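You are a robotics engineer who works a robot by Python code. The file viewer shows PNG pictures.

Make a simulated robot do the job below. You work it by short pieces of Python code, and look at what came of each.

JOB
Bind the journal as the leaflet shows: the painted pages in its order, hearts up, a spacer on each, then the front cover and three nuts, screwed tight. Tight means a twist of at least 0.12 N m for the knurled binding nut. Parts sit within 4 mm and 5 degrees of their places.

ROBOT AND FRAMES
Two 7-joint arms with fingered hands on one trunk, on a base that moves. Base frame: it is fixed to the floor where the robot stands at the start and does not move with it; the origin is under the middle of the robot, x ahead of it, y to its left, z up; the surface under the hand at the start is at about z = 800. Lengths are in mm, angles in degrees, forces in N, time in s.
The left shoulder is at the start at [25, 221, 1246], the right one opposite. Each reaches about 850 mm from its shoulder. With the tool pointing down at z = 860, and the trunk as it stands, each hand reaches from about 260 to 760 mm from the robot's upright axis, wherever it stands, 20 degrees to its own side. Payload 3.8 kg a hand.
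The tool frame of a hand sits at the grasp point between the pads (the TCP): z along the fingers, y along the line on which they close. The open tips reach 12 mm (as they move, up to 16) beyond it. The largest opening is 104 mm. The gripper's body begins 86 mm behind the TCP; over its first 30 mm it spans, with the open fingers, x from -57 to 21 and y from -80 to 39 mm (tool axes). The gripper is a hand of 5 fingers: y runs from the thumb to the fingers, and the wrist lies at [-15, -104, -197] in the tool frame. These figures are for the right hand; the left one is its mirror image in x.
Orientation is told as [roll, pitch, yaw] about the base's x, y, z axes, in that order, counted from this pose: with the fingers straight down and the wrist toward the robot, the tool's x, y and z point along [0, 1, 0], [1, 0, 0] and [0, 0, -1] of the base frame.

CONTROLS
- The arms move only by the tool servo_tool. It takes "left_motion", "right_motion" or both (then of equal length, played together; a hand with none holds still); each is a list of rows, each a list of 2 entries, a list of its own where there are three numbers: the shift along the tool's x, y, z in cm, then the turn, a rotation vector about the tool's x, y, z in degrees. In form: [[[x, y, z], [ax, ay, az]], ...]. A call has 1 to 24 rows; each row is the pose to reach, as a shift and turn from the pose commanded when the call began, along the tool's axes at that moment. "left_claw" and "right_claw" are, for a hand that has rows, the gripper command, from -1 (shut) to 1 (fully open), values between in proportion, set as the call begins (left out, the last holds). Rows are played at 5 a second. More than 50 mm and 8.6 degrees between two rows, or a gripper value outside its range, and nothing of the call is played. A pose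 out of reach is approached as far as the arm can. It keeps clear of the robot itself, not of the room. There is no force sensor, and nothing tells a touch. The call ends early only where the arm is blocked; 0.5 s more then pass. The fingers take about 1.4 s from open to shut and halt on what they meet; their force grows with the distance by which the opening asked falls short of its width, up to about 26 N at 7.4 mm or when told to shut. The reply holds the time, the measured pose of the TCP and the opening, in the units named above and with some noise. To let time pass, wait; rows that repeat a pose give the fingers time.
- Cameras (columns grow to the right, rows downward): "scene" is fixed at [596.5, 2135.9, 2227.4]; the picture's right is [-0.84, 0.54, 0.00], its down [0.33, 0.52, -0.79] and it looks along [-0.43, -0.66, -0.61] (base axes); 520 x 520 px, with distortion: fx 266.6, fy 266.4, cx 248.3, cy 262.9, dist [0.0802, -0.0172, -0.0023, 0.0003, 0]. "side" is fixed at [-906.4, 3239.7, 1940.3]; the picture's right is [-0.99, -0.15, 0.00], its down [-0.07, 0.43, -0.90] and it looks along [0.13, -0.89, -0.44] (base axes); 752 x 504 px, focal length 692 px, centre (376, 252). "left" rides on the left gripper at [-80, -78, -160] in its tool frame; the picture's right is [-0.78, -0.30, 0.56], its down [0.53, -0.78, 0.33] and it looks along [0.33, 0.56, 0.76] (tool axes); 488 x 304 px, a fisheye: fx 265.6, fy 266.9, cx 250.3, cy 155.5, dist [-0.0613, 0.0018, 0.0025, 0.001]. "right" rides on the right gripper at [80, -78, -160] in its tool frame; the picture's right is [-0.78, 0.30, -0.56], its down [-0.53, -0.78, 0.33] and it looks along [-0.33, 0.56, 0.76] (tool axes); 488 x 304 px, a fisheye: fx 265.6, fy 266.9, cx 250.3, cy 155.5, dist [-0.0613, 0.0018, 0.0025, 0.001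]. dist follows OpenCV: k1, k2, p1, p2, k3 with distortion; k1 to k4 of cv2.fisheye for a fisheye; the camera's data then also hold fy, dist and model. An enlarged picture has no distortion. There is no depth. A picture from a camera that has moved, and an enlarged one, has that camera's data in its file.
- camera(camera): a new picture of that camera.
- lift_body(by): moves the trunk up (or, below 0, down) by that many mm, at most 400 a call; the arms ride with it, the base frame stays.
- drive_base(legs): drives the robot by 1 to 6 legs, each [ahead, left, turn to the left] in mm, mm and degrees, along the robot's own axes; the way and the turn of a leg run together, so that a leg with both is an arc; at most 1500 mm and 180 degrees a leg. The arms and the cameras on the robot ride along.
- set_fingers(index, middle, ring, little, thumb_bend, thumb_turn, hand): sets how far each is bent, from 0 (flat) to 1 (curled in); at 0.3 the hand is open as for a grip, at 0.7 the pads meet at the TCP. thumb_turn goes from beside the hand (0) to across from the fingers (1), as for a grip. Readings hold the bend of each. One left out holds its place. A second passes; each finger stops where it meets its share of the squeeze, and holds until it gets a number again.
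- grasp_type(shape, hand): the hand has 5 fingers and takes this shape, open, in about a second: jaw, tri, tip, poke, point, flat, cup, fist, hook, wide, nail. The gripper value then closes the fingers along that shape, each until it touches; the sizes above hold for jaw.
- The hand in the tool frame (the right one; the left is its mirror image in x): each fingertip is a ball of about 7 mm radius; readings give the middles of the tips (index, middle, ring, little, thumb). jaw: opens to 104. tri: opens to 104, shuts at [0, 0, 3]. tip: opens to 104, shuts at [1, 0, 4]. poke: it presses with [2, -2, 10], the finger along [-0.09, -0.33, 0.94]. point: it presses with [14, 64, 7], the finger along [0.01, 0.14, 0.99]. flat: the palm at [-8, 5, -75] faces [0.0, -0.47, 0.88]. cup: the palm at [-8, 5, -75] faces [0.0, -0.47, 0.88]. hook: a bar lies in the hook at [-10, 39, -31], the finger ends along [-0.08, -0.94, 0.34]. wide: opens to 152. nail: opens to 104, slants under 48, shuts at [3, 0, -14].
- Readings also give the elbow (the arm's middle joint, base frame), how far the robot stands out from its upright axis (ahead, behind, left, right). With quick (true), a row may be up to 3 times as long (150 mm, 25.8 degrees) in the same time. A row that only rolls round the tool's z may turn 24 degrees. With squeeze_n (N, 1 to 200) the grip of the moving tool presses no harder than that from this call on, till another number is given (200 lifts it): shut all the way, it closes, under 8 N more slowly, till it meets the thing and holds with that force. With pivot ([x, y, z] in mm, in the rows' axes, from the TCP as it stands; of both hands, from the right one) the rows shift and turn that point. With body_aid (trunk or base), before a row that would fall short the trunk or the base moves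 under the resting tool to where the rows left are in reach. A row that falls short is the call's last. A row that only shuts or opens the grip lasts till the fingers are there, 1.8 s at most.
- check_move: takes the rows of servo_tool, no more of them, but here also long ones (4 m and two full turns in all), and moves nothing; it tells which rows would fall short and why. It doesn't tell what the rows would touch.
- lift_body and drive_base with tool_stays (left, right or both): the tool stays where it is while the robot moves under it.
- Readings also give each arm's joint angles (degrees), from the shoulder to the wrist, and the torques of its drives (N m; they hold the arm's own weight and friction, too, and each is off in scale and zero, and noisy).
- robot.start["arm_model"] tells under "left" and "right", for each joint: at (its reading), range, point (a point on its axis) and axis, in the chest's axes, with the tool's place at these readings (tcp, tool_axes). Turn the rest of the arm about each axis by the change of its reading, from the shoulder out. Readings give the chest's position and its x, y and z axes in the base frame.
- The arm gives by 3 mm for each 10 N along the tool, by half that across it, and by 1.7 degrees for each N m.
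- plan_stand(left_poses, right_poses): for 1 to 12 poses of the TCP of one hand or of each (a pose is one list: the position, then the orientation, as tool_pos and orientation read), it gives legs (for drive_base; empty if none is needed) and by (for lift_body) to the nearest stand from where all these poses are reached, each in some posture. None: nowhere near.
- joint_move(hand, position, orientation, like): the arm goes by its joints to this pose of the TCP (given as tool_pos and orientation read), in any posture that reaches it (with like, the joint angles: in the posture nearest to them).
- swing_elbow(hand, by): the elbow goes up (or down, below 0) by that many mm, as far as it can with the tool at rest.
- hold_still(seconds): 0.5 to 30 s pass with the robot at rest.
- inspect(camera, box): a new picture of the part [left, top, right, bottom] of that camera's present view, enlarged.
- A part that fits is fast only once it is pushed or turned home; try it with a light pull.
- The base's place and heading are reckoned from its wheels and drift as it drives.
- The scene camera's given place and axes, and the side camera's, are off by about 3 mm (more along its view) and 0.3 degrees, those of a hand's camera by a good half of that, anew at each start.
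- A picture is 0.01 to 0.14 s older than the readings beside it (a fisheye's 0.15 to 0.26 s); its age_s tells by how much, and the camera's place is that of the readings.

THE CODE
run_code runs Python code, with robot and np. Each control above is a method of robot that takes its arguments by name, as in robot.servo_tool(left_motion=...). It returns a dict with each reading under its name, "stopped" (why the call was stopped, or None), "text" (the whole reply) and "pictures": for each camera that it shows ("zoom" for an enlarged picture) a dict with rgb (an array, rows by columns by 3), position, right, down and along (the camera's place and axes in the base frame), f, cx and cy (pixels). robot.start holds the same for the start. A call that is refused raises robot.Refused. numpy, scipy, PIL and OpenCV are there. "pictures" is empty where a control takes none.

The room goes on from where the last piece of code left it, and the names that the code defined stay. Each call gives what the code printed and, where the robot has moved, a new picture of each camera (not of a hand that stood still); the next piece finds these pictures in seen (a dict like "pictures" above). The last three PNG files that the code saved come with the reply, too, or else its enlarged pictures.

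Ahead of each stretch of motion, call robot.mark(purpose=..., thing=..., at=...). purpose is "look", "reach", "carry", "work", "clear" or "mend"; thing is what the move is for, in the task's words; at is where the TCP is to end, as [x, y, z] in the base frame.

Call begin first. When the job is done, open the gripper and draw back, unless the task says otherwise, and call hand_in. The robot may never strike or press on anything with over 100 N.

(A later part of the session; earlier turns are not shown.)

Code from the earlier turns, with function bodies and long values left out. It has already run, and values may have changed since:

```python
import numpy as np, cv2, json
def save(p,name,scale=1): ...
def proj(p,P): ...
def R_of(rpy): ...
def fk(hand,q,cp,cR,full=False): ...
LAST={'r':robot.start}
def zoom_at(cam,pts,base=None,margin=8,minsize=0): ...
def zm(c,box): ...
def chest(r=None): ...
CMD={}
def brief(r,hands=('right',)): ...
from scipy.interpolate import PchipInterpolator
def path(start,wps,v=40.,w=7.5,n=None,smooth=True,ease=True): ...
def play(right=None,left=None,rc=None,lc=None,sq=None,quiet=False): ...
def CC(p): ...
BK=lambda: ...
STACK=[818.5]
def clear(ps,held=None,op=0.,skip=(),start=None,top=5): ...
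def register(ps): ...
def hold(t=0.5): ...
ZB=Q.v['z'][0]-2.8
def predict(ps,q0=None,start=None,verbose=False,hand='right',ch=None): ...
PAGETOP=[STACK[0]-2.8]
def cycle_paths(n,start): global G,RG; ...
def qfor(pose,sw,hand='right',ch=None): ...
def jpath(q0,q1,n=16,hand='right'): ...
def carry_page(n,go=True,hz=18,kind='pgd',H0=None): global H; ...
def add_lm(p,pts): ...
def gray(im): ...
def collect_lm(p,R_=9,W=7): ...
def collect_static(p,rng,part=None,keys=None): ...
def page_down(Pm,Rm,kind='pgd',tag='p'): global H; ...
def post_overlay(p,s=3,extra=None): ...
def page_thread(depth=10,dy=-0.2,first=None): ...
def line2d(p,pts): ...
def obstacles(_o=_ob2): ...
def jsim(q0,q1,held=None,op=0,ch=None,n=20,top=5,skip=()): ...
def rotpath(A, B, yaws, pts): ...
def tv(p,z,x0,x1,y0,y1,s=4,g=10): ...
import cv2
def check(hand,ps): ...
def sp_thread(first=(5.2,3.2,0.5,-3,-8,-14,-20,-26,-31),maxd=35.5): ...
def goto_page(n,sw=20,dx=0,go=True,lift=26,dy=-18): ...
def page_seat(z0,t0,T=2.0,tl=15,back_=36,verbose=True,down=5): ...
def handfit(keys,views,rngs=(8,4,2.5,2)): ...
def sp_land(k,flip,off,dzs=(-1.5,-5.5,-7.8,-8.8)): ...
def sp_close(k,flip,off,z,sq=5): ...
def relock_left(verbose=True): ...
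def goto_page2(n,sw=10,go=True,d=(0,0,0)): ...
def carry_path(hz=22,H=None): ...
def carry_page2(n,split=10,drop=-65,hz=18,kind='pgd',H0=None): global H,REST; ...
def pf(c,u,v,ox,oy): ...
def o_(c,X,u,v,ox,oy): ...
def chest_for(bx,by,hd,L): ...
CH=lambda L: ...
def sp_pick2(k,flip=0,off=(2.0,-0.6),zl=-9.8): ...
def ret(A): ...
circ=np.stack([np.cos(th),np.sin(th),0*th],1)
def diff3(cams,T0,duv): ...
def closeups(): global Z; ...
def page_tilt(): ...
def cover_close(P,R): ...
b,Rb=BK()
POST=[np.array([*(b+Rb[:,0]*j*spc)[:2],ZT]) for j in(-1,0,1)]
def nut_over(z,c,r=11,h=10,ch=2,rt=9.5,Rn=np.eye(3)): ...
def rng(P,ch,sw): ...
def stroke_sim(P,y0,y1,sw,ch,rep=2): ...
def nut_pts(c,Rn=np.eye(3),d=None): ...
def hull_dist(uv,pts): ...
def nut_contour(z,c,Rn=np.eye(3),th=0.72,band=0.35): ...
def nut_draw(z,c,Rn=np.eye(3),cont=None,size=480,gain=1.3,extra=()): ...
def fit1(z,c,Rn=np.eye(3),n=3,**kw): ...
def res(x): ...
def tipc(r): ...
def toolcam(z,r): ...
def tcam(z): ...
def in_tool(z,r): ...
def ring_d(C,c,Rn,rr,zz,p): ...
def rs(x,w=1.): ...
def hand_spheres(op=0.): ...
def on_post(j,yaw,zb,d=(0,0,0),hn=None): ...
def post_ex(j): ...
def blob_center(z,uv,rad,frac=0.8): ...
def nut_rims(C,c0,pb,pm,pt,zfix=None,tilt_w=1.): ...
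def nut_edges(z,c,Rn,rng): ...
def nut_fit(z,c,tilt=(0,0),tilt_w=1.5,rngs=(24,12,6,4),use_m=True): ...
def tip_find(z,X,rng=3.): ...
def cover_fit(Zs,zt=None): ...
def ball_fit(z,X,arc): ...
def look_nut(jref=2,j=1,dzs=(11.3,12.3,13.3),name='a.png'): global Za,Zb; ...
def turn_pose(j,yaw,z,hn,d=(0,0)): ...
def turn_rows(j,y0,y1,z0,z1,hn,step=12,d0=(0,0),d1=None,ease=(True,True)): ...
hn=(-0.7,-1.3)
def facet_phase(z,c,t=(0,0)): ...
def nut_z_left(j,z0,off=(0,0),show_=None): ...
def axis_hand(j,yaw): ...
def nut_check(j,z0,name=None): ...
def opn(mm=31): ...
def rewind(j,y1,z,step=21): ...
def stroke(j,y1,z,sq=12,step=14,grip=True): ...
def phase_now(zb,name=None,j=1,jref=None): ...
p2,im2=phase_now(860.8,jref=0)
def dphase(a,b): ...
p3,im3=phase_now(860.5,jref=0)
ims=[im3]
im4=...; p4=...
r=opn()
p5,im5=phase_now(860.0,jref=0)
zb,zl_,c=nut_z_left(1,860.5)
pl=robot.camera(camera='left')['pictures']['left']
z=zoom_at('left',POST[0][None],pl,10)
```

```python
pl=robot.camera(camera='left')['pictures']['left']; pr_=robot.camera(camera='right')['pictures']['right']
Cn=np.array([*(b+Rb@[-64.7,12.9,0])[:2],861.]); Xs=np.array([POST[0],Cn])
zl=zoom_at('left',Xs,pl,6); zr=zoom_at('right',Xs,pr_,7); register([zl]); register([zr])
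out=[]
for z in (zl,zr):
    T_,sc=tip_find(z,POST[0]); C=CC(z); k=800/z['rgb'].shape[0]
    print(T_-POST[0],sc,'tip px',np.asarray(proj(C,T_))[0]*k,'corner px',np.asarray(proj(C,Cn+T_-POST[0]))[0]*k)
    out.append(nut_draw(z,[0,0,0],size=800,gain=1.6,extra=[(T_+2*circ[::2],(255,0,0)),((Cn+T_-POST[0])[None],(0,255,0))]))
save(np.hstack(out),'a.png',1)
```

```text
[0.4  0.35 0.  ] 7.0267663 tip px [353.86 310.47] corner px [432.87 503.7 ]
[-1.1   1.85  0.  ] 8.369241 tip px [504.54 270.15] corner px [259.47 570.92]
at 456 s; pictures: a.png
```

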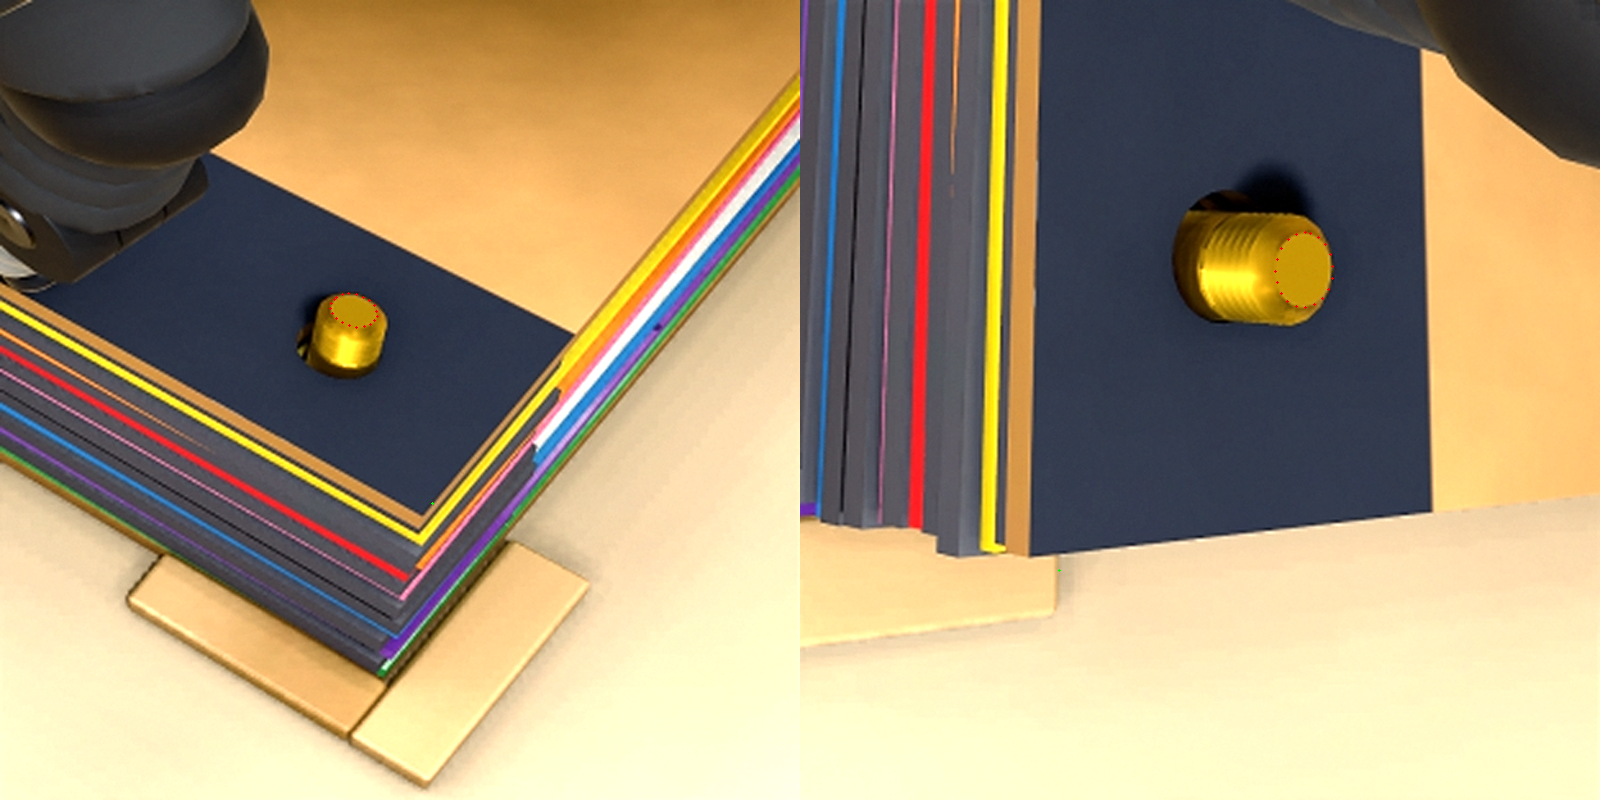

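```python
def tips(): return np.array(LAST['r']['right_fingertips'])[[0,1,4]].round(1).tolist()
rewind(1,195,873.2); r=hold(); p6,im6=phase_now(860.0,jref=2); print('change',dphase(p6,p5))
stroke(1,195-78.75,872.8,sq=17); print(tips()); hold()
p7,im7=phase_now(860.0,jref=0); print('change',dphase(p7,p6)); ims=[im6,im7]
save(np.hstack(ims),'a.png',1)
```

```text
right: tool [ 1.19 -1.31 11.01] tilt [-0.88 -0.9 ] 114 127 phase [18.0, 0.71, 1.03] bottom z 860.21 side 0.12 sc 11
change -4.5
grip [-4.13 -1.58] 17.9 3.3 err [0.23 1.05 0.2 ] tq7 -0.08
end  [-2.3  -0.93] 15.6 2.7 err [ 0.77 -0.47  0.3 ] rot [ 0.    0.   -0.25] tq [10.93, -0.06, 5.52, 2.87, 0.75, 0.98, -0.12] q [  85.   64. -110.  104.  118.  -45.  -70.] t 462.3
[[9.2, 9.6, 3.5], [-9.1, 13.1, 2.4], [-1.4, -16.5, 2.2]]
  right: tool [ 0.37 -0.53 11.1 ] tilt [-0.59  0.09] 66 83 phase [8.5, 0.63, 1.19] bottom z 860.11 side 0.27 sc 17
change -9.5
at 463 s; pictures: scene, right, side, a.png
```

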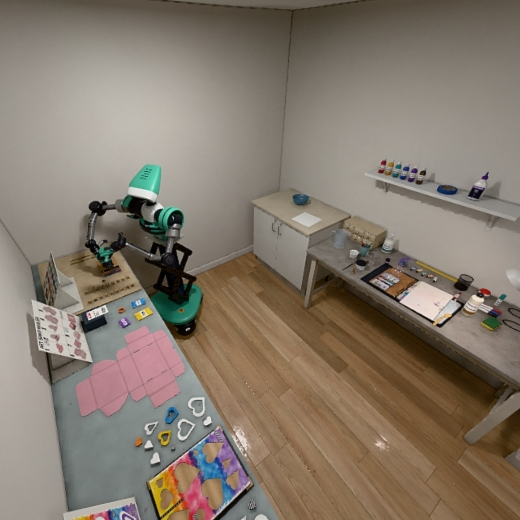

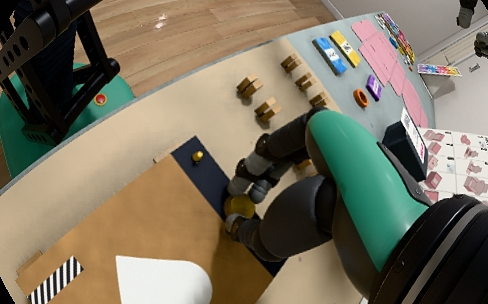

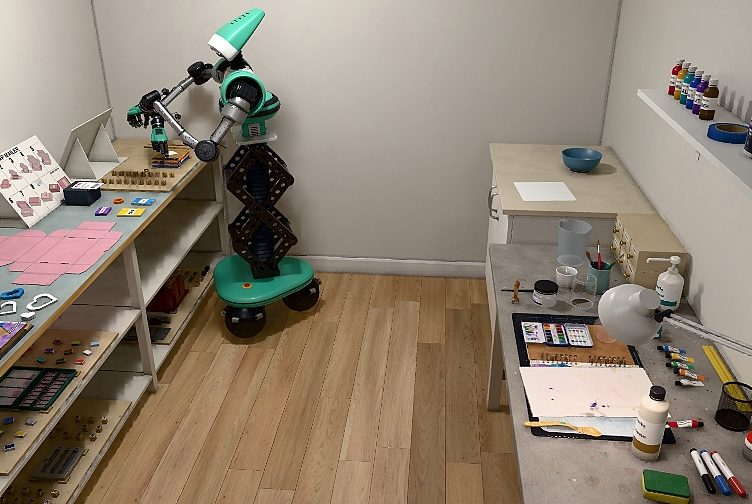

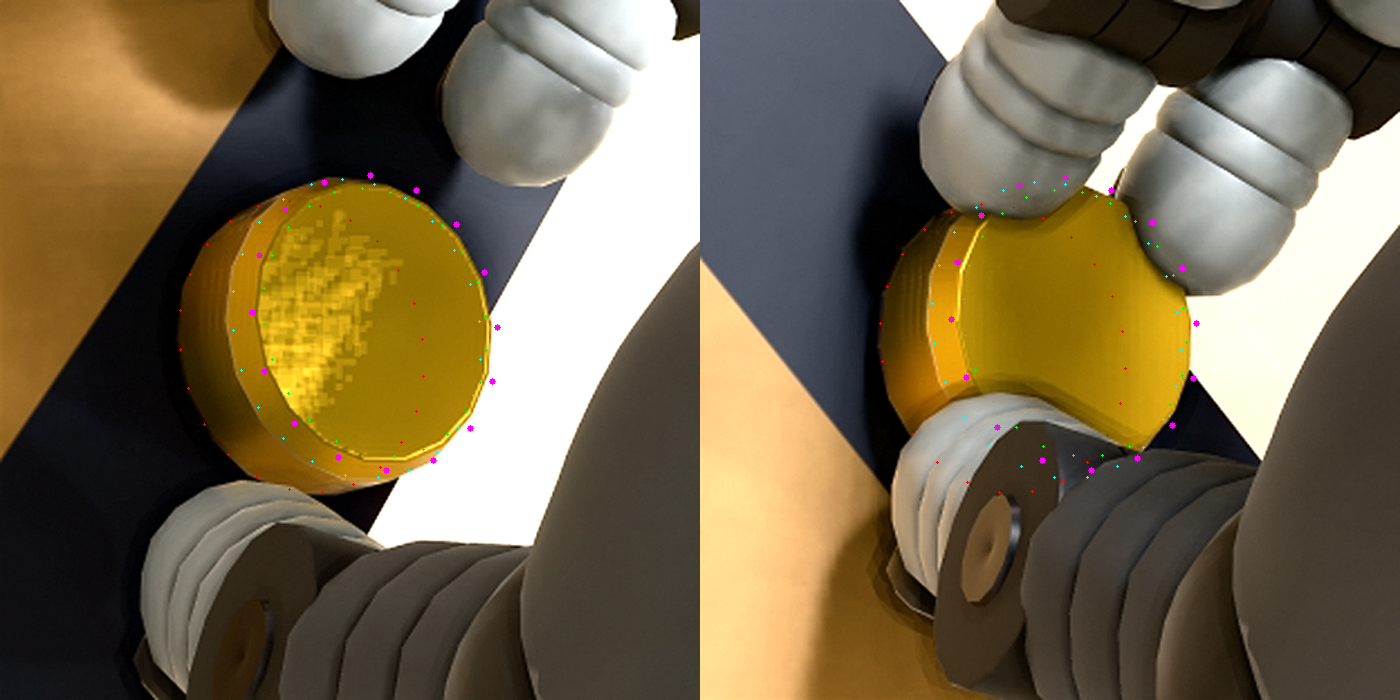

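```python
stroke(1,195-157.5,872.6,grip=False,step=12); print(tips()); hold(); brief(LAST['r']); p8,im8=phase_now(859.8,jref=0); print('change',dphase(p8,p7))
save(np.hstack([im4,im8]),'a.png',1); save(zm('left',[370,158,420,208]),'b.png',1.6)
```

```text
end  [-5.99 -0.11] 15.4 2.1 err [-4.    2.75  1.3 ] rot [0.54 0.29 0.2 ] tq [8.81, 3.65, 5.5, 0.7, -0.95, -0.95, -0.05] q [  74.   69. -105.  128.   26.  -51.   72.] t 464.9
[[8.1, 6.1, 1.7], [-8.4, 15.1, 2.9], [-2.5, -15.1, 1.8]]
t=465.4 stopped=None
 right: pos [622.8, 140.0, 873.9] rpy [0.5, -0.2, 37.7] open 12.8 q [74.3, 69.3, -105.1, 128.3, 25.9, -50.9, 71.8] el [523.6, -242.0, 1197.7] wall 142
   err [-4.    2.65  1.3 ] rot [0.52 0.15 0.2 ] tq [9.65, 3.5, 4.56, 0.6, -0.86, -0.77, -0.13]
 chest [172.0, 129.3, 1248.0]
  right: tool [-1.87  1.33 14.09] tilt [ 0.22 -0.02] 12 21 phase [2.5, 0.64, 1.19] bottom z 854.93 side 3.07 sc 6
change -6.0
at 465 s; pictures: scene, right, side, a.png, b.png
```

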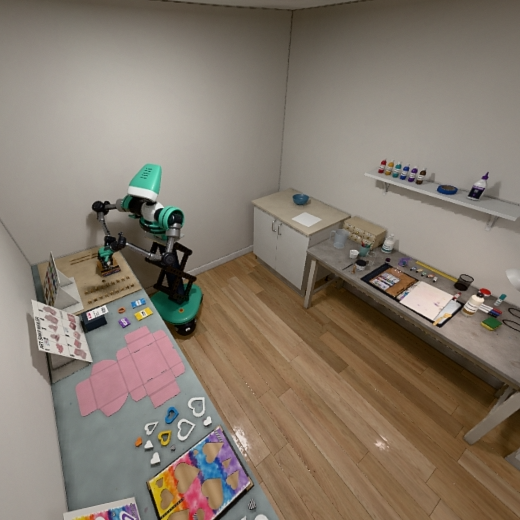

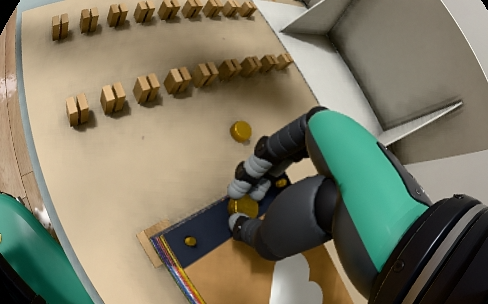

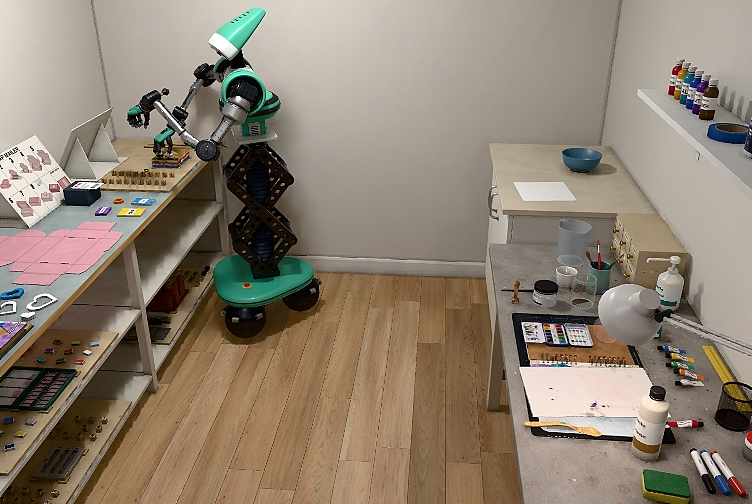

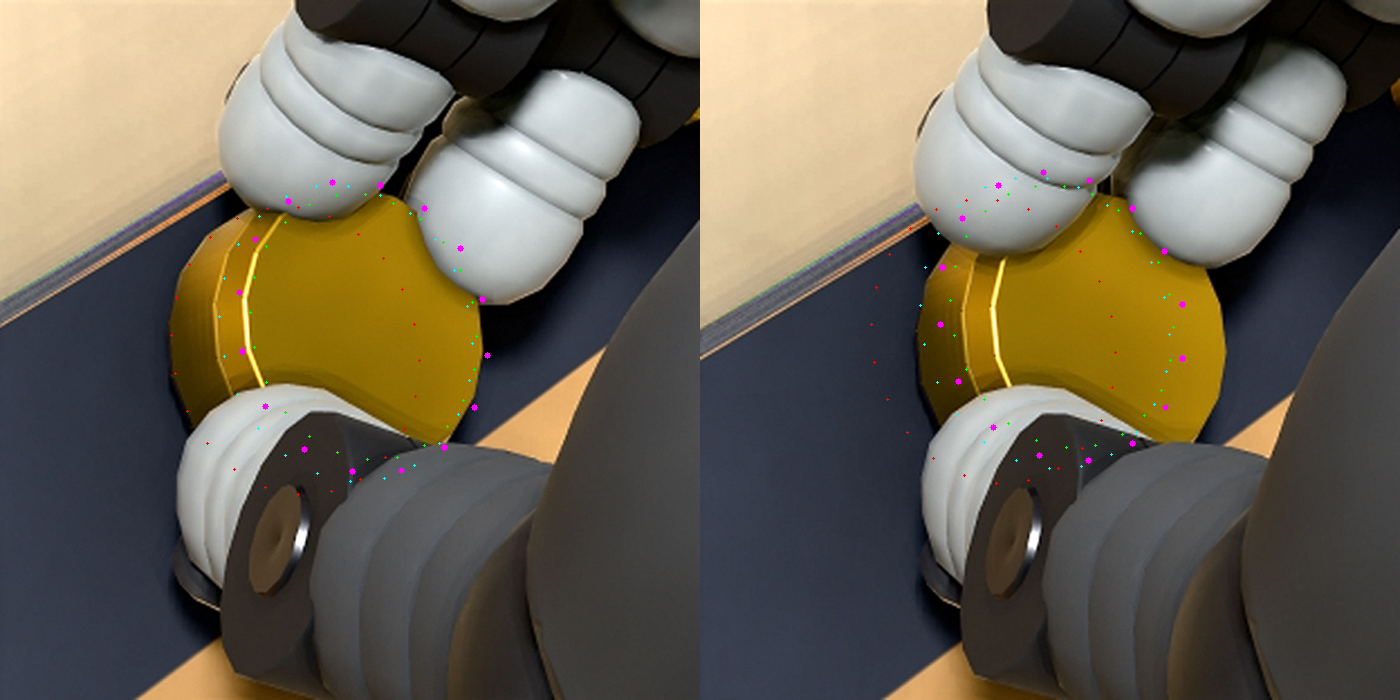

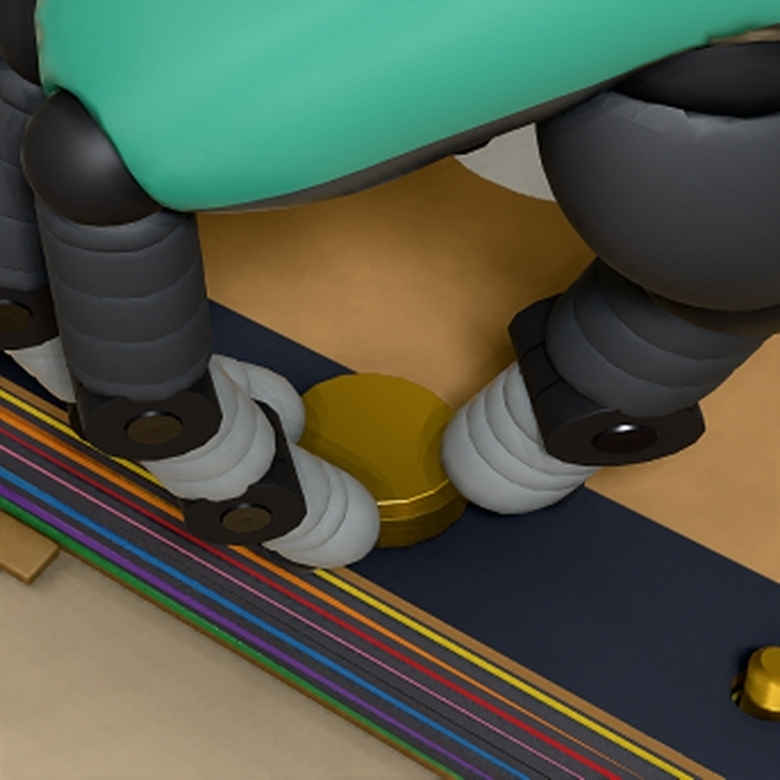

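```python
opn(33); r=hold(); brief(r); print(tips())
p9,im9=phase_now(859.8,jref=0); 
pl=robot.camera(camera='left')['pictures']['left']; z=zoom_at('left',POST[0][None],pl,10); register([z]); T_,sc=tip_find(z,POST[0]); print(T_-POST[0],sc)
zb,zl_,c=nut_z_left(1,860.0,off=(T_-POST[0])[:2]); print(facet_phase(zl_,c))
save(np.hstack([im9,nut_draw(zl_,c,size=700,gain=1.5)]),'a.png',1); save(zm('left',[345,120,475,250]),'b.png',1.8)
```

```text
t=467.4 stopped=None
 right: pos [627.3, 137.1, 873.0] rpy [-0.1, 0.0, 37.4] open 35.0 q [74.3, 69.3, -105.1, 127.9, 25.9, -51.3, 71.7] el [528.9, -238.2, 1199.0] wall 145
   err [ 0.5  -0.25  0.4 ] rot [-0.08 -0.06 -0.1 ] tq [9.48, 1.53, 5.25, 3.5, -0.47, 0.22, -0.09]
 chest [172.9, 129.8, 1249.1]
[[9.3, 24.0, 3.6], [-8.6, 22.4, 3.3], [0.5, -24.7, 2.7]]
  right: tool [ 1.05 -0.92 13.2 ] tilt [-0.08 -0.39] 89 123 phase [5.0, 0.79, 1.17] bottom z 860.04 side 0.68 sc 6
[0.6  0.15 0.  ] 6.1664605
left: nut 1 bottom z 860.13 side 0.04 n 67/127
(np.float64(14.0), np.float64(0.98), np.float64(1.27))
at 467 s; pictures: scene, right, side, a.png, b.png
```

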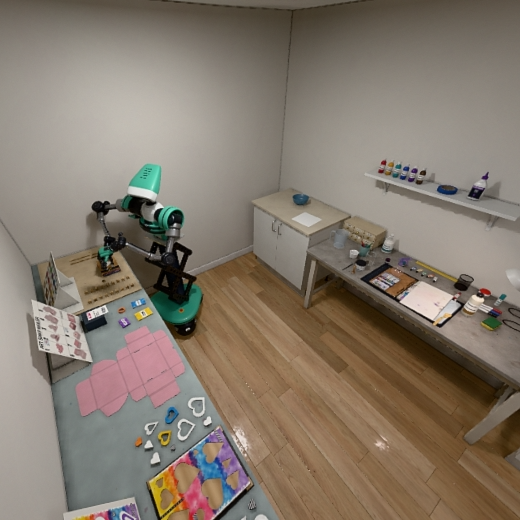

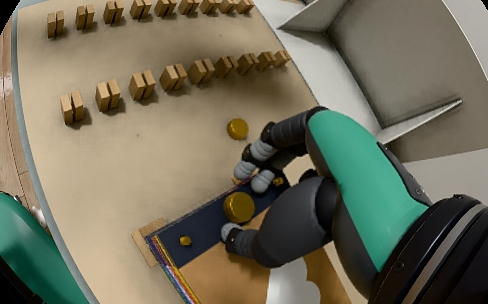

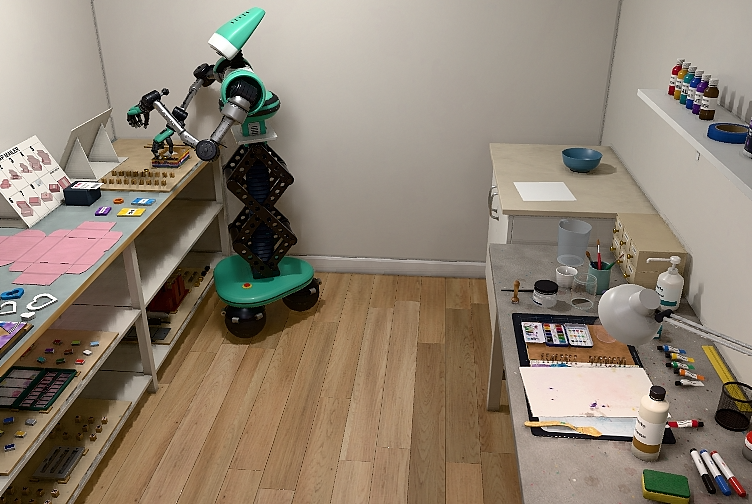

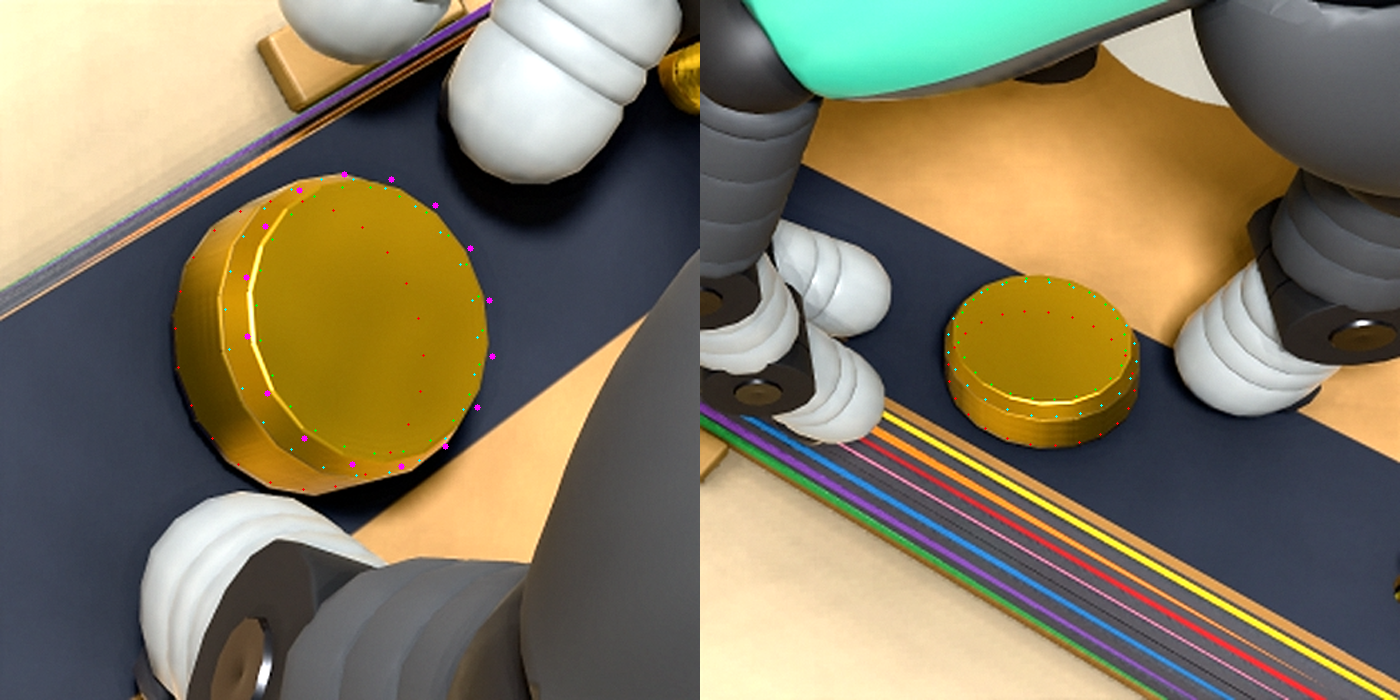

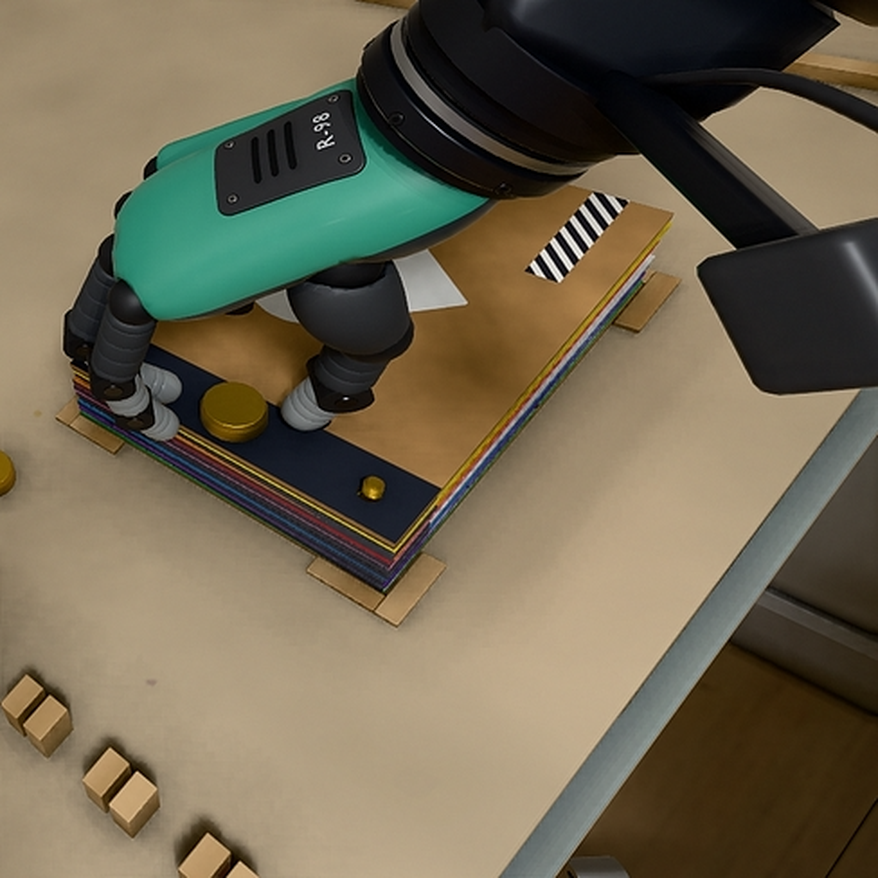

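```python
def lview(j):
    X=np.array([[*POST[j][:2],865.]]); u,v=np.round(np.asarray(proj(LREFP[0],X))[0]).astype(int); z=zm('left',[int(u-11),int(v-11),int(u+11),int(v+11)]); return z
LREFP=[robot.camera(camera='left')['pictures']['left']]
LA=lview(1); RA=zm('right',[215,182,268,235])
rewind(1,71.25,871.8); stroke(1,37.5,871.4,sq=21,step=9); print(tips())
opn(33); r=hold(); LB=lview(1); RB=zm('right',[215,182,268,235])
p10,im10=phase_now(859.8,jref=0); print('change',dphase(p10,p9))
g=lambda z,k:cv2.resize(np.clip(z['rgb']*k,0,255).astype(np.uint8),(700,700),interpolation=cv2.INTER_CUBIC)
save(np.vstack([np.hstack([g(LA,1.8),g(LB,1.8)]),np.hstack([g(RA,1.3),g(RB,1.3)])]),'a.png',1)
```

```text
grip [-1.28 -1.83] 16.0 3.2 err [-0.81  0.47 -1.2 ] tq7 -0.11
end  [-5.1 -1.1] 15.4 3.2 err [-3.7   2.65  0.7 ] rot [0.52 0.15 0.2 ] tq [10.76, 4.3, 5.87, 0.24, -1.27, -1.08, -0.17] q [  75.   69. -106.  128.   26.  -51.   72.] t 471.5
[[8.4, 6.4, 3.5], [-7.2, 14.2, 4.4], [-3.9, -16.5, 1.7]]
  right: tool [ 0.7 -1.8 10.9] tilt [-0.13  0.14] 90 123 phase [4.0, 0.8, 1.21] bottom z 859.99 side 0.72 sc 5
change -1.0
at 474 s; pictures: scene, right, side, a.png
```

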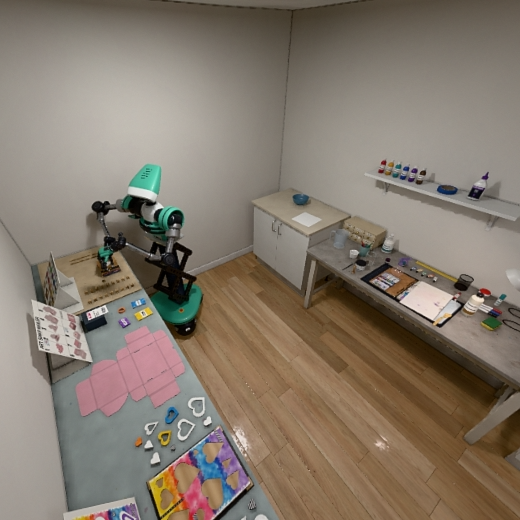

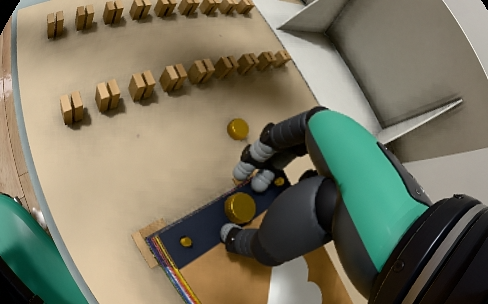

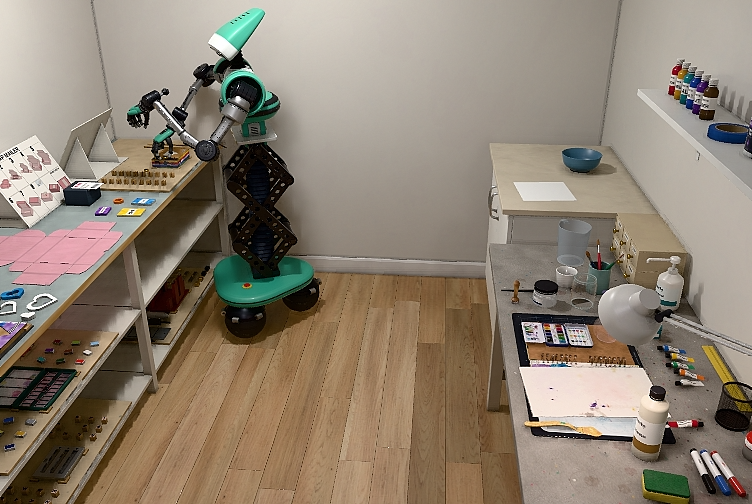

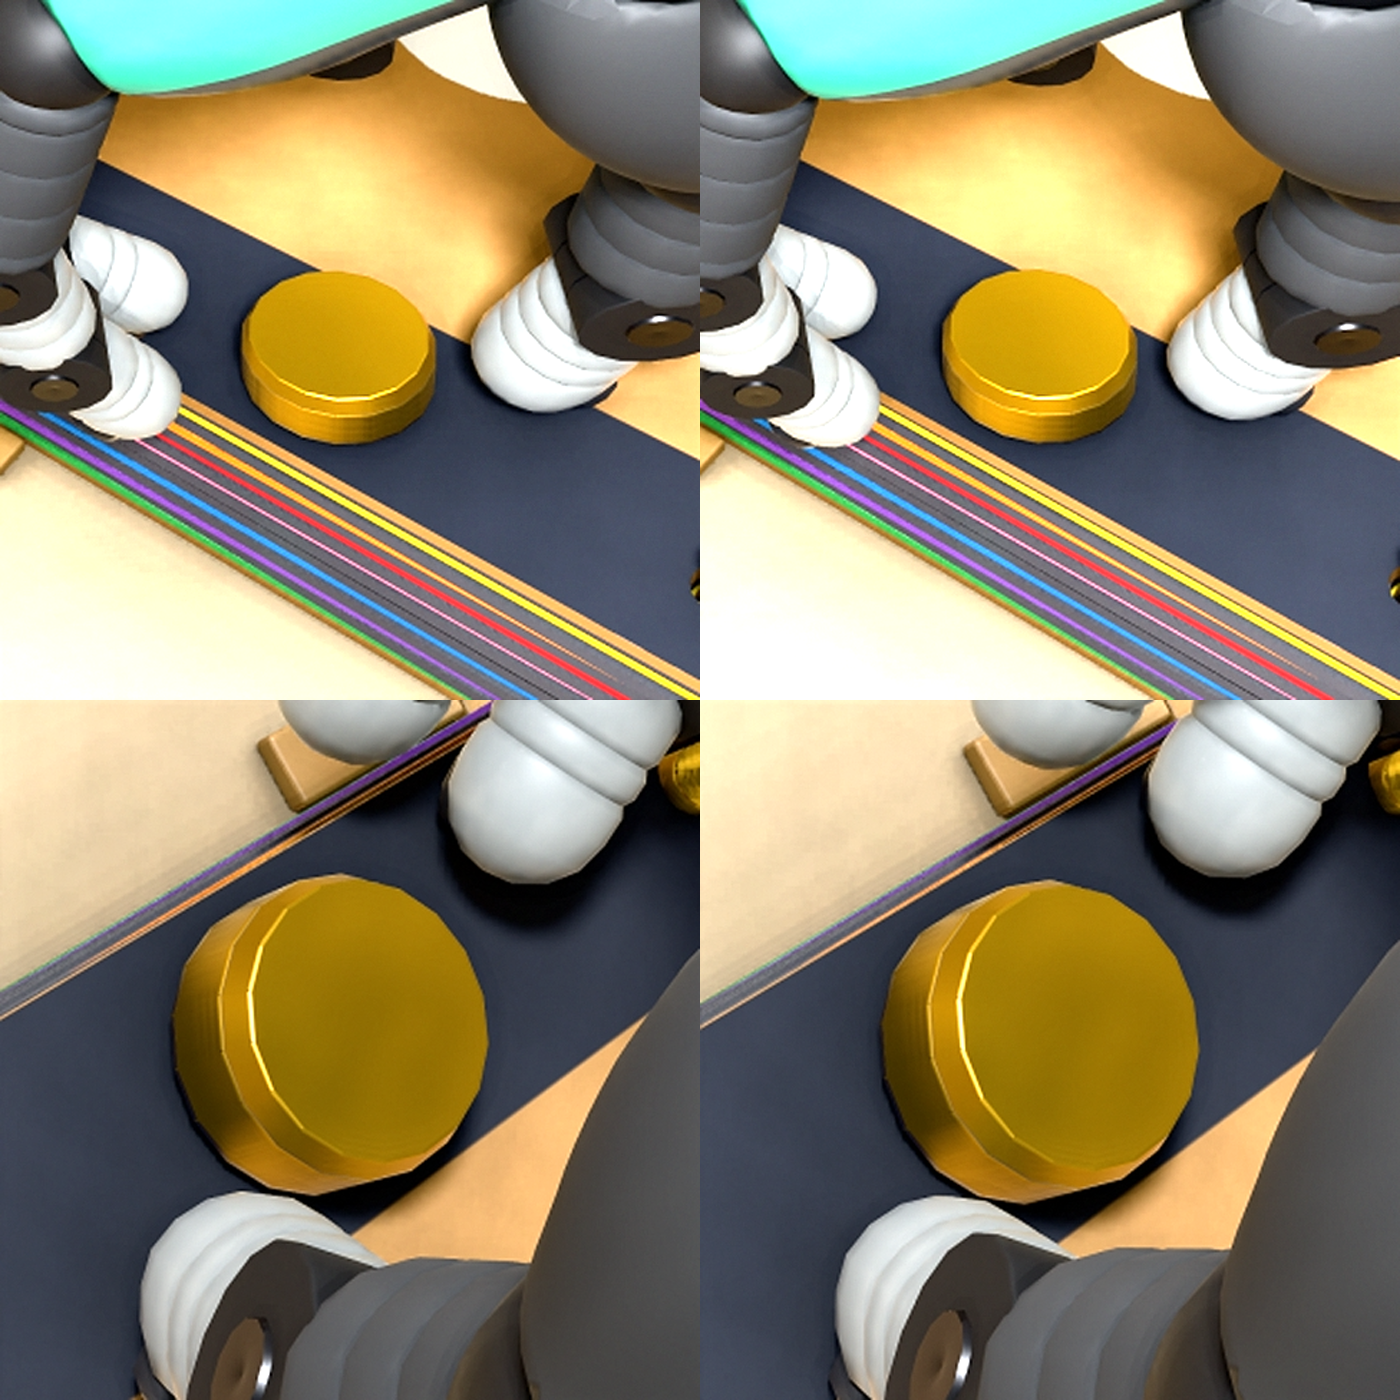

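```python
def wrench(tq1,tq0,q):
    P_,R_,pts_,ax_=fk('right',np.array(q,float),*chest(),True); p=P_+R_@[0,-1,4]
    J=np.hstack([np.cross(ax_,p-pts_)/1000,ax_]); sg=np.array([.7,.7,.5,.5,.2,.2,.04]); d=np.array(tq1)-np.array(tq0)
    A=np.vstack([J/sg[:,None],np.diag([0,0,0,1/.05,1/.05,0])]); w=np.linalg.lstsq(A,np.r_[d/sg,np.zeros(6)],rcond=None)[0]; sd=np.sqrt(np.diag(np.linalg.inv(A.T@A)))
    print('force N',w[:3].round(1),'clockwise twist N m',round(-w[5],2),'+-',round(sd[5],2))
r=LAST['r']; wrench([10.76,4.3,5.87,0.24,-1.27,-1.08,-0.17],r['right_joint torques'],r['right_joint angles'])
wrench([9.65,3.5,4.56,0.6,-0.86,-0.77,-0.13],[9.48,1.53,5.25,3.5,-0.47,0.22,-0.09],r['right_joint angles'])
def zpath(wps,v=30.,w=15.):
    """tool straight down: waypoints (P,yaw); rows of at most v mm and w degrees, eased"""
    Ps=np.array([p for p,y in wps],float); Y=np.array([y for p,y in wps],float)
    cost=np.maximum(np.linalg.norm(np.diff(Ps,axis=0),axis=1)/v,np.abs(np.diff(Y))/w); T=np.r_[0,np.cumsum(np.maximum(cost,1e-3))]
    f=PchipInterpolator(T,np.c_[Ps,Y]); N=int(np.ceil(T[-1]+1.25))
    while True:
        d=np.ones(N); d[0]=.55; d[-1]=.4; d[-2]=.8; X=f(np.r_[0,np.cumsum(d)/d.sum()*T[-1]])
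        if np.abs(np.diff(X[:,3])).max()<23 and np.linalg.norm(np.diff(X[:,:3],axis=0),axis=1).max()<48: break
        N+=1
    return [(x[:3],R_of([0,0,x[3]])) for x in X[1:]]
PAGETOP[0]=STACK[0]=860.0; NUTON={1}
_ob3=obstacles
def obstacles(_o=_ob3):
    o=_o(); o.pop('N2',None)
    for j in NUTON: o['nut%d'%j]=(np.array([*POST[j][:2],865.]),np.eye(3),np.array([10,10,5.]))
    for k in GONE: o.pop(k,None)
    return o
GONE=set()
cN=np.array([698.7,204.0,ZB]); yp=160; Rg=R_of([0,0,yp]); Pg=cN-Rg@np.array([-0.8,-1.0,0]); Pc=CMD['right'][0]
ps=zpath([(Pc,37.5),(Pc+[0,0,20],42),(Pc+[30,35,26],100),(Pg+[0,0,66],150),(Pg+[0,0,30],yp)],v=22,w=15); print(len(ps))
clear(ps,op=34,skip=('post0','nut1')); clear(ps[1:],op=34,start=ps[0]); o=predict(ps,verbose=True)
tg=turn_pose(2,210,886,hn)
p2=zpath([(Pg+[0,0,30],yp),(Pg+[0,0,11],yp),(Pg+[0,0,66],yp+8),(tg[0]+[4,14,4],200),(tg[0],210),(tg[0]-[0,0,12],210)])
o2=predict(p2,o['q'],ps[-1]); predict(turn_rows(2,210,-40,874,874,hn,step=14),o2['q'],p2[-1],verbose=True)
```

```text
force N [ 6.6 -2.6 -0.7] clockwise twist N m 0.19 +- 0.06
force N [ 4.5 -1.8 -3.7] clockwise twist N m 0.15 +- 0.06
11
clear: hand-stack 4@0.2, hand-spine 4@0.2, hand-N1 8@11.0, hand-post1 16@0.2, hand-board 18@11.0
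clear: hand-N1 8@10.0, hand-nut1 10@0.2, hand-stack 17@0.2, hand-spine 17@0.2, hand-post0 18@2.2
    1 [  78   71 -106  129   30  -50   68] [ 523 -247 1204] 137
    2 [  80   72 -107  128   36  -44   56] [ 520 -252 1210] 131
    3 [  85   72 -109  124   52  -35   32] [ 524 -249 1218] 135
    4 [  90   68 -113  115   82  -31   -7] [ 538 -232 1225] 150
    5 [  88   62 -109  105  107  -37  -42] [ 554 -209 1221] 173
    6 [  85   56 -104   94  119  -48  -66] [ 569 -179 1210] 202
    7 [  82   46 -101   80  125  -62  -85] [ 584 -134 1198] 246
    8 [  81   37 -100   67  127  -74 -100] [ 591  -89 1189] 291
    9 [  80   32 -100   59  126  -80 -110] [ 591  -63 1182] 317
    10 [  79   28 -100   53  125  -82 -116] [ 589  -45 1171] 335
    11 [  77   26 -101   51  125  -83 -118] [ 587  -37 1165] 343
predict: margin 15 (joint 4, row 1) wall 131 elbow z min 1165 max step 38 end [  77   26 -101   51  125  -83 -118] [ 587  -37 1165]
predict: margin 15 (joint 6, row 6) wall 320 elbow z min 1156 max step 11 end [  85   31 -107   67  111  -99 -150] [ 594  -56 1197]
    1 [  84   32 -106   67  113  -98 -145] [ 594  -62 1195] 317
    2 [  83   35 -105   67  117  -94 -135] [ 593  -78 1193] 301
    3 [  82   39 -103   69  121  -88 -125] [ 590  -98 1192] 282
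    4 [  82   43 -102   73  124  -81 -115] [ 586 -121 1192] 259
    5 [  81   48 -102   78  125  -73 -104] [ 580 -145 1194] 235
    6 [  81   53 -102   84  125  -64  -93] [ 571 -169 1197] 212
    7 [  81   58 -103   90  123  -54  -81] [ 562 -190 1201] 191
    8 [  83   62 -106   96  119  -44  -66] [ 553 -208 1207] 174
    9 [  86   65 -110  102  109  -34  -46] [ 545 -221 1215] 161
    10 [  90   67 -116  108   90  -27  -16] [ 541 -229 1224] 154
    11 [  90   68 -117  113   63  -28   20] [ 537 -233 1224] 150
    12 [  85   68 -112  117   43  -36   48] [ 535 -235 1214] 148
    13 [  81   66 -108  120   33  -47   68] [ 539 -229 1206] 154
    14 [  79   63 -106  121   29  -58   83] [ 546 -216 1198] 166
    15 [  77   59 -104  120   29  -70   96] [ 555 -198 1190] 184
    16 [  76   54 -102  118   31  -81  108] [ 564 -177 1181] 204
    17 [  74   50 -100  115   35  -90  118] [ 571 -155 1172] 226
    18 [ 73  45 -97 110  40 -99 128] [ 575 -134 1163] 246
    19 [  72   43  -95  107   42 -102  133] [ 577 -124 1158] 256
predict: margin 13 (joint 6, row 19) wall 148 elbow z min 1158 max step 36 end [  72   43  -95  107   42 -102  133] [ 577 -124 1158]
at 474 s; pictures: none, as the robot has not moved
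```

```python
robot.mark(purpose='clear',thing='binding nut',at=[*map(float,ps[1][0])])
robot.mark(purpose='reach',thing='binding nut',at=[*map(float,Pg+[0,0,11.5])])
r=play(right=ps); r=hold(); brief(r); print(tips())
def see_nut(cN,name='a.png'):
    r=LAST['r']; Pm=np.array(r['right_tool_pos']); Rm=R_of(r['right_orientation'])
    zr=zoom_at('right',cN[None]+[0,0,5],None,28); register([zr]); c,t,E,n=nut_fit(zr,cN,rngs=(40,24,12,6,4)); 
    Pc_=zr['position']-Rm@[80,-78,-160]; print('nut',c,t,n,len(E),'TCP by reading',Pm,'by camera',Pc_,'nut in tool',Rm.T@(c-Pc_))
    save(nut_draw(zr,c,cont=E,size=700),name,1); return c,Rm.T@(c-Pc_)
c,ct=see_nut(cN)
```

```text
Traceback (most recent call last):
  File "code230", line 3, in <module>
    r=play(right=ps); r=hold(); brief(r); print(tips())
  File "code25", line 38, in play
    r=robot.servo_tool(**kw); LAST['r']=r
Refused: row 3 steps farther than a row can; nothing moved
at 474 s; pictures: scene, side
```

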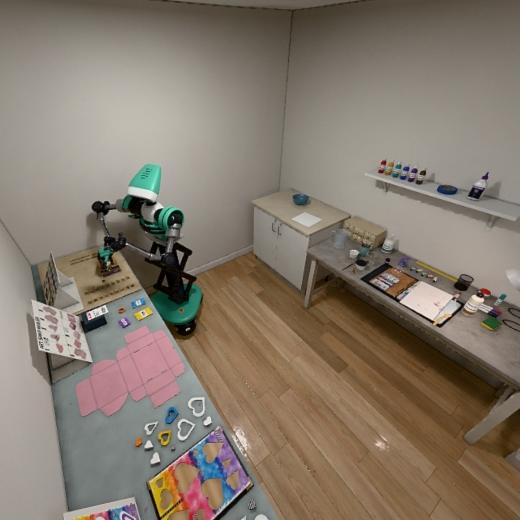

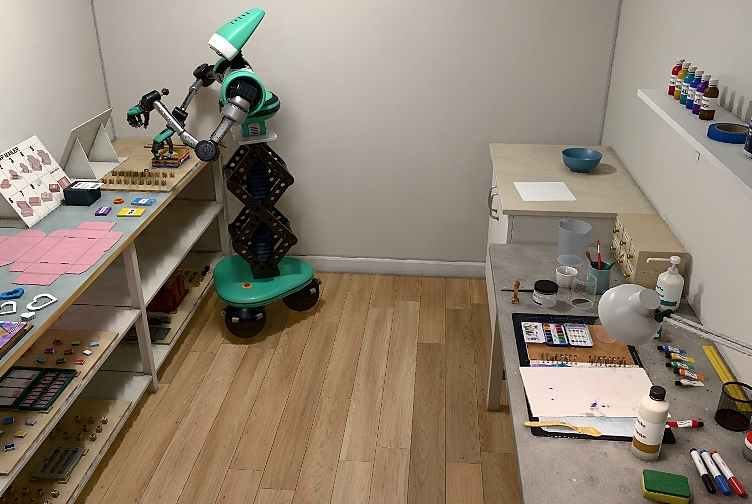

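```python
Rz_=lambda y:R_of([0,0,y])
ps=path(CMD['right'],[(Pc+[0,0,20],Rz_(50)),(Pc+[30,35,26],Rz_(100)),(Pg+[0,0,66],Rz_(145)),(Pg+[0,0,30],Rz_(yp))],v=18,w=8.3); print(len(ps))
clear(ps,op=34,skip=('post0','nut1')); clear(ps[1:],op=34,start=ps[0]); o=predict(ps)
r=play(right=ps); r=hold(); brief(r); print(tips())
def see_nut(cN,name='a.png'):
    r=LAST['r']; Pm=np.array(r['right_tool_pos']); Rm=R_of(r['right_orientation'])
    zr=zoom_at('right',cN[None]+[0,0,5],None,28); register([zr]); c,t,E,n=nut_fit(zr,cN,rngs=(40,24,12,6,4)); 
    Pc_=zr['position']-Rm@[80,-78,-160]; print('nut',c,t,n,len(E),'TCP by reading',Pm,'by camera',Pc_,'nut in tool',Rm.T@(c-Pc_))
    save(nut_draw(zr,c,cont=E,size=700),name,1); return c,Rm.T@(c-Pc_)
c,ct=see_nut(cN)
```

```text
17
clear: hand-stack 2@0.2, hand-spine 2@0.2, hand-N1 8@17.0, hand-post1 16@0.2, hand-board 18@17.0
clear: hand-nut1 6@0.2, hand-N1 8@16.0, hand-stack 11@0.2, hand-spine 11@0.2, hand-post0 15@0.2
predict: margin 15 (joint 4, row 1) wall 128 elbow z min 1164 max step 18 end [  77   26 -100   51  124  -83 -118] [ 586  -37 1164]
t=477.4 stopped=None
 right: pos [697.9, 204.7, 845.3] rpy [-0.1, -0.3, 159.8] open 32.0 q [76.8, 26.6, -99.1, 50.8, 124.0, -83.5, -118.0] el [590.1, -37.0, 1163.6] wall 343
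   err [0.41 1.11 0.64] rot [ 0.2   0.25 -0.2 ] tq [18.19, 0.97, 4.14, 1.55, 0.67, -0.31, 0.02]
 chest [174.5, 127.7, 1246.1]
t=477.9 stopped=None
 right: pos [698.1, 204.6, 844.9] rpy [-0.1, -0.2, 159.7] open 32.0 q [76.8, 26.6, -99.1, 50.7, 124.0, -83.4, -117.9] el [590.1, -37.0, 1163.6] wall 343
   err [0.61 1.01 0.24] rot [ 0.16  0.15 -0.3 ] tq [17.64, 0.08, 4.45, 1.3, 0.82, -0.41, -0.02]
 chest [174.5, 127.7, 1246.1]
[[9.6, 24.3, 4.0], [-9.5, 23.7, 4.0], [0.3, -25.2, 2.9]]
nut [698.43 202.55 814.66] [-0.32 -0.26] 113 127 TCP by reading [698.1 204.6 844.9] by camera [698.47 203.05 843.81] nut in tool [ 0.54 -0.24 29.15]
at 478 s; pictures: scene, right, side, a.png
```

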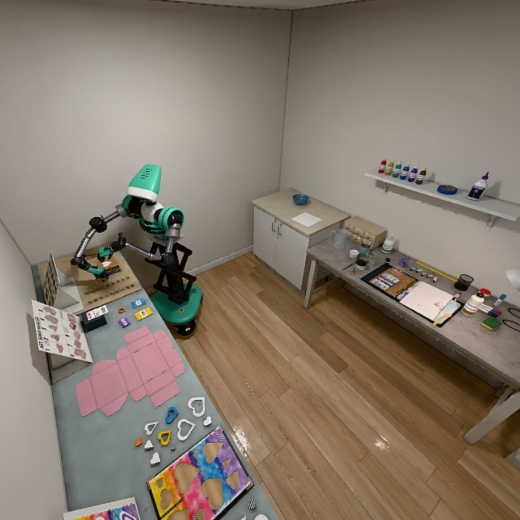

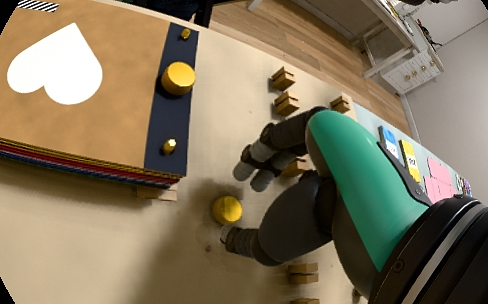

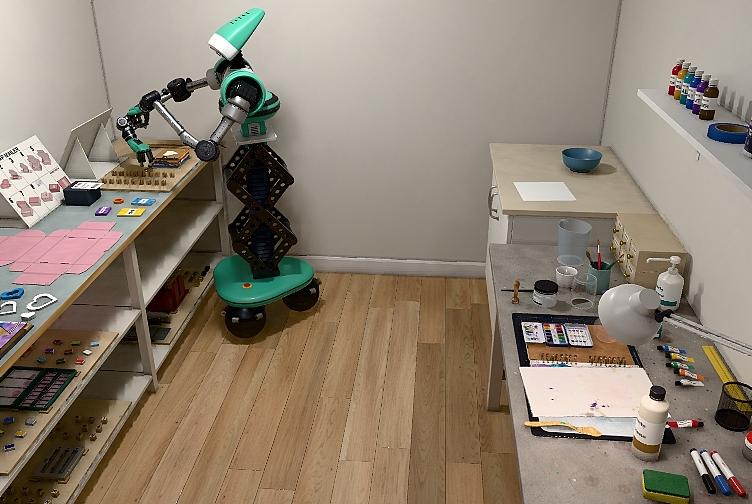

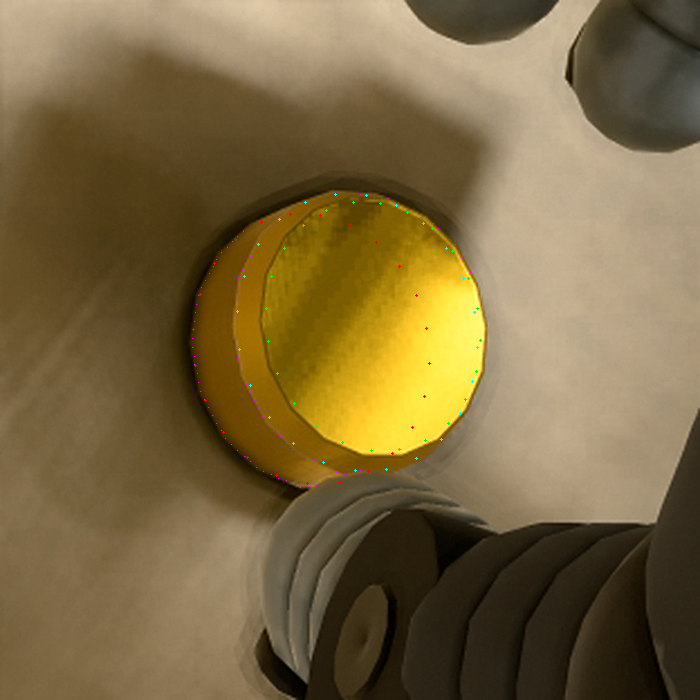

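```python
Pg=CMD['right'][0]+[-0.9,0.4,0]; Pg[2]=0
r=play(right=[(Pg+[0,0,z],Rg) for z in (837,830,826.8,825.6)])
r=play(right=[CMD['right']],rc=-1,sq=10); print(tips(),tipc(r))
if tipc(r)[1]>17.3: r=hold(); print(tips(),tipc(r))
save(zm('right',[205,175,275,245]),'a.png',1.4)
```

```text
t=479.0 stopped=None
 right: pos [697.4, 204.8, 826.8] rpy [-0.1, -0.1, 159.8] open 32.1 q [75.7, 24.4, -101.2, 47.2, 125.5, -82.1, -120.3] el [580.7, -28.1, 1157.0] wall 352
   err [0.81 0.81 1.2 ] rot [ 0.13  0.06 -0.2 ] tq [16.31, 0.59, 3.43, 1.41, 0.52, -0.31, 0.0]
 chest [174.0, 127.6, 1246.6]
t=480.7 stopped=None
 right: pos [697.9, 204.2, 827.4] rpy [-0.1, -0.2, 159.7] open 10.6 q [75.7, 24.5, -101.2, 47.3, 125.5, -82.1, -120.3] el [582.2, -28.0, 1157.7] wall 352
   err [1.31 0.21 1.8 ] rot [ 0.16  0.15 -0.3 ] tq [15.55, -0.19, 3.19, 1.47, 0.71, -0.48, -0.04]
 chest [174.2, 127.6, 1246.6]
[[9.1, 11.6, 3.9], [-8.7, 12.4, 4.1], [-0.3, -16.8, 3.5]] (array([-0.38, -1.02]), np.float64(15.78399621609938), np.float64(3.8333333333333335))
at 481 s; pictures: scene, right, side, a.png
```

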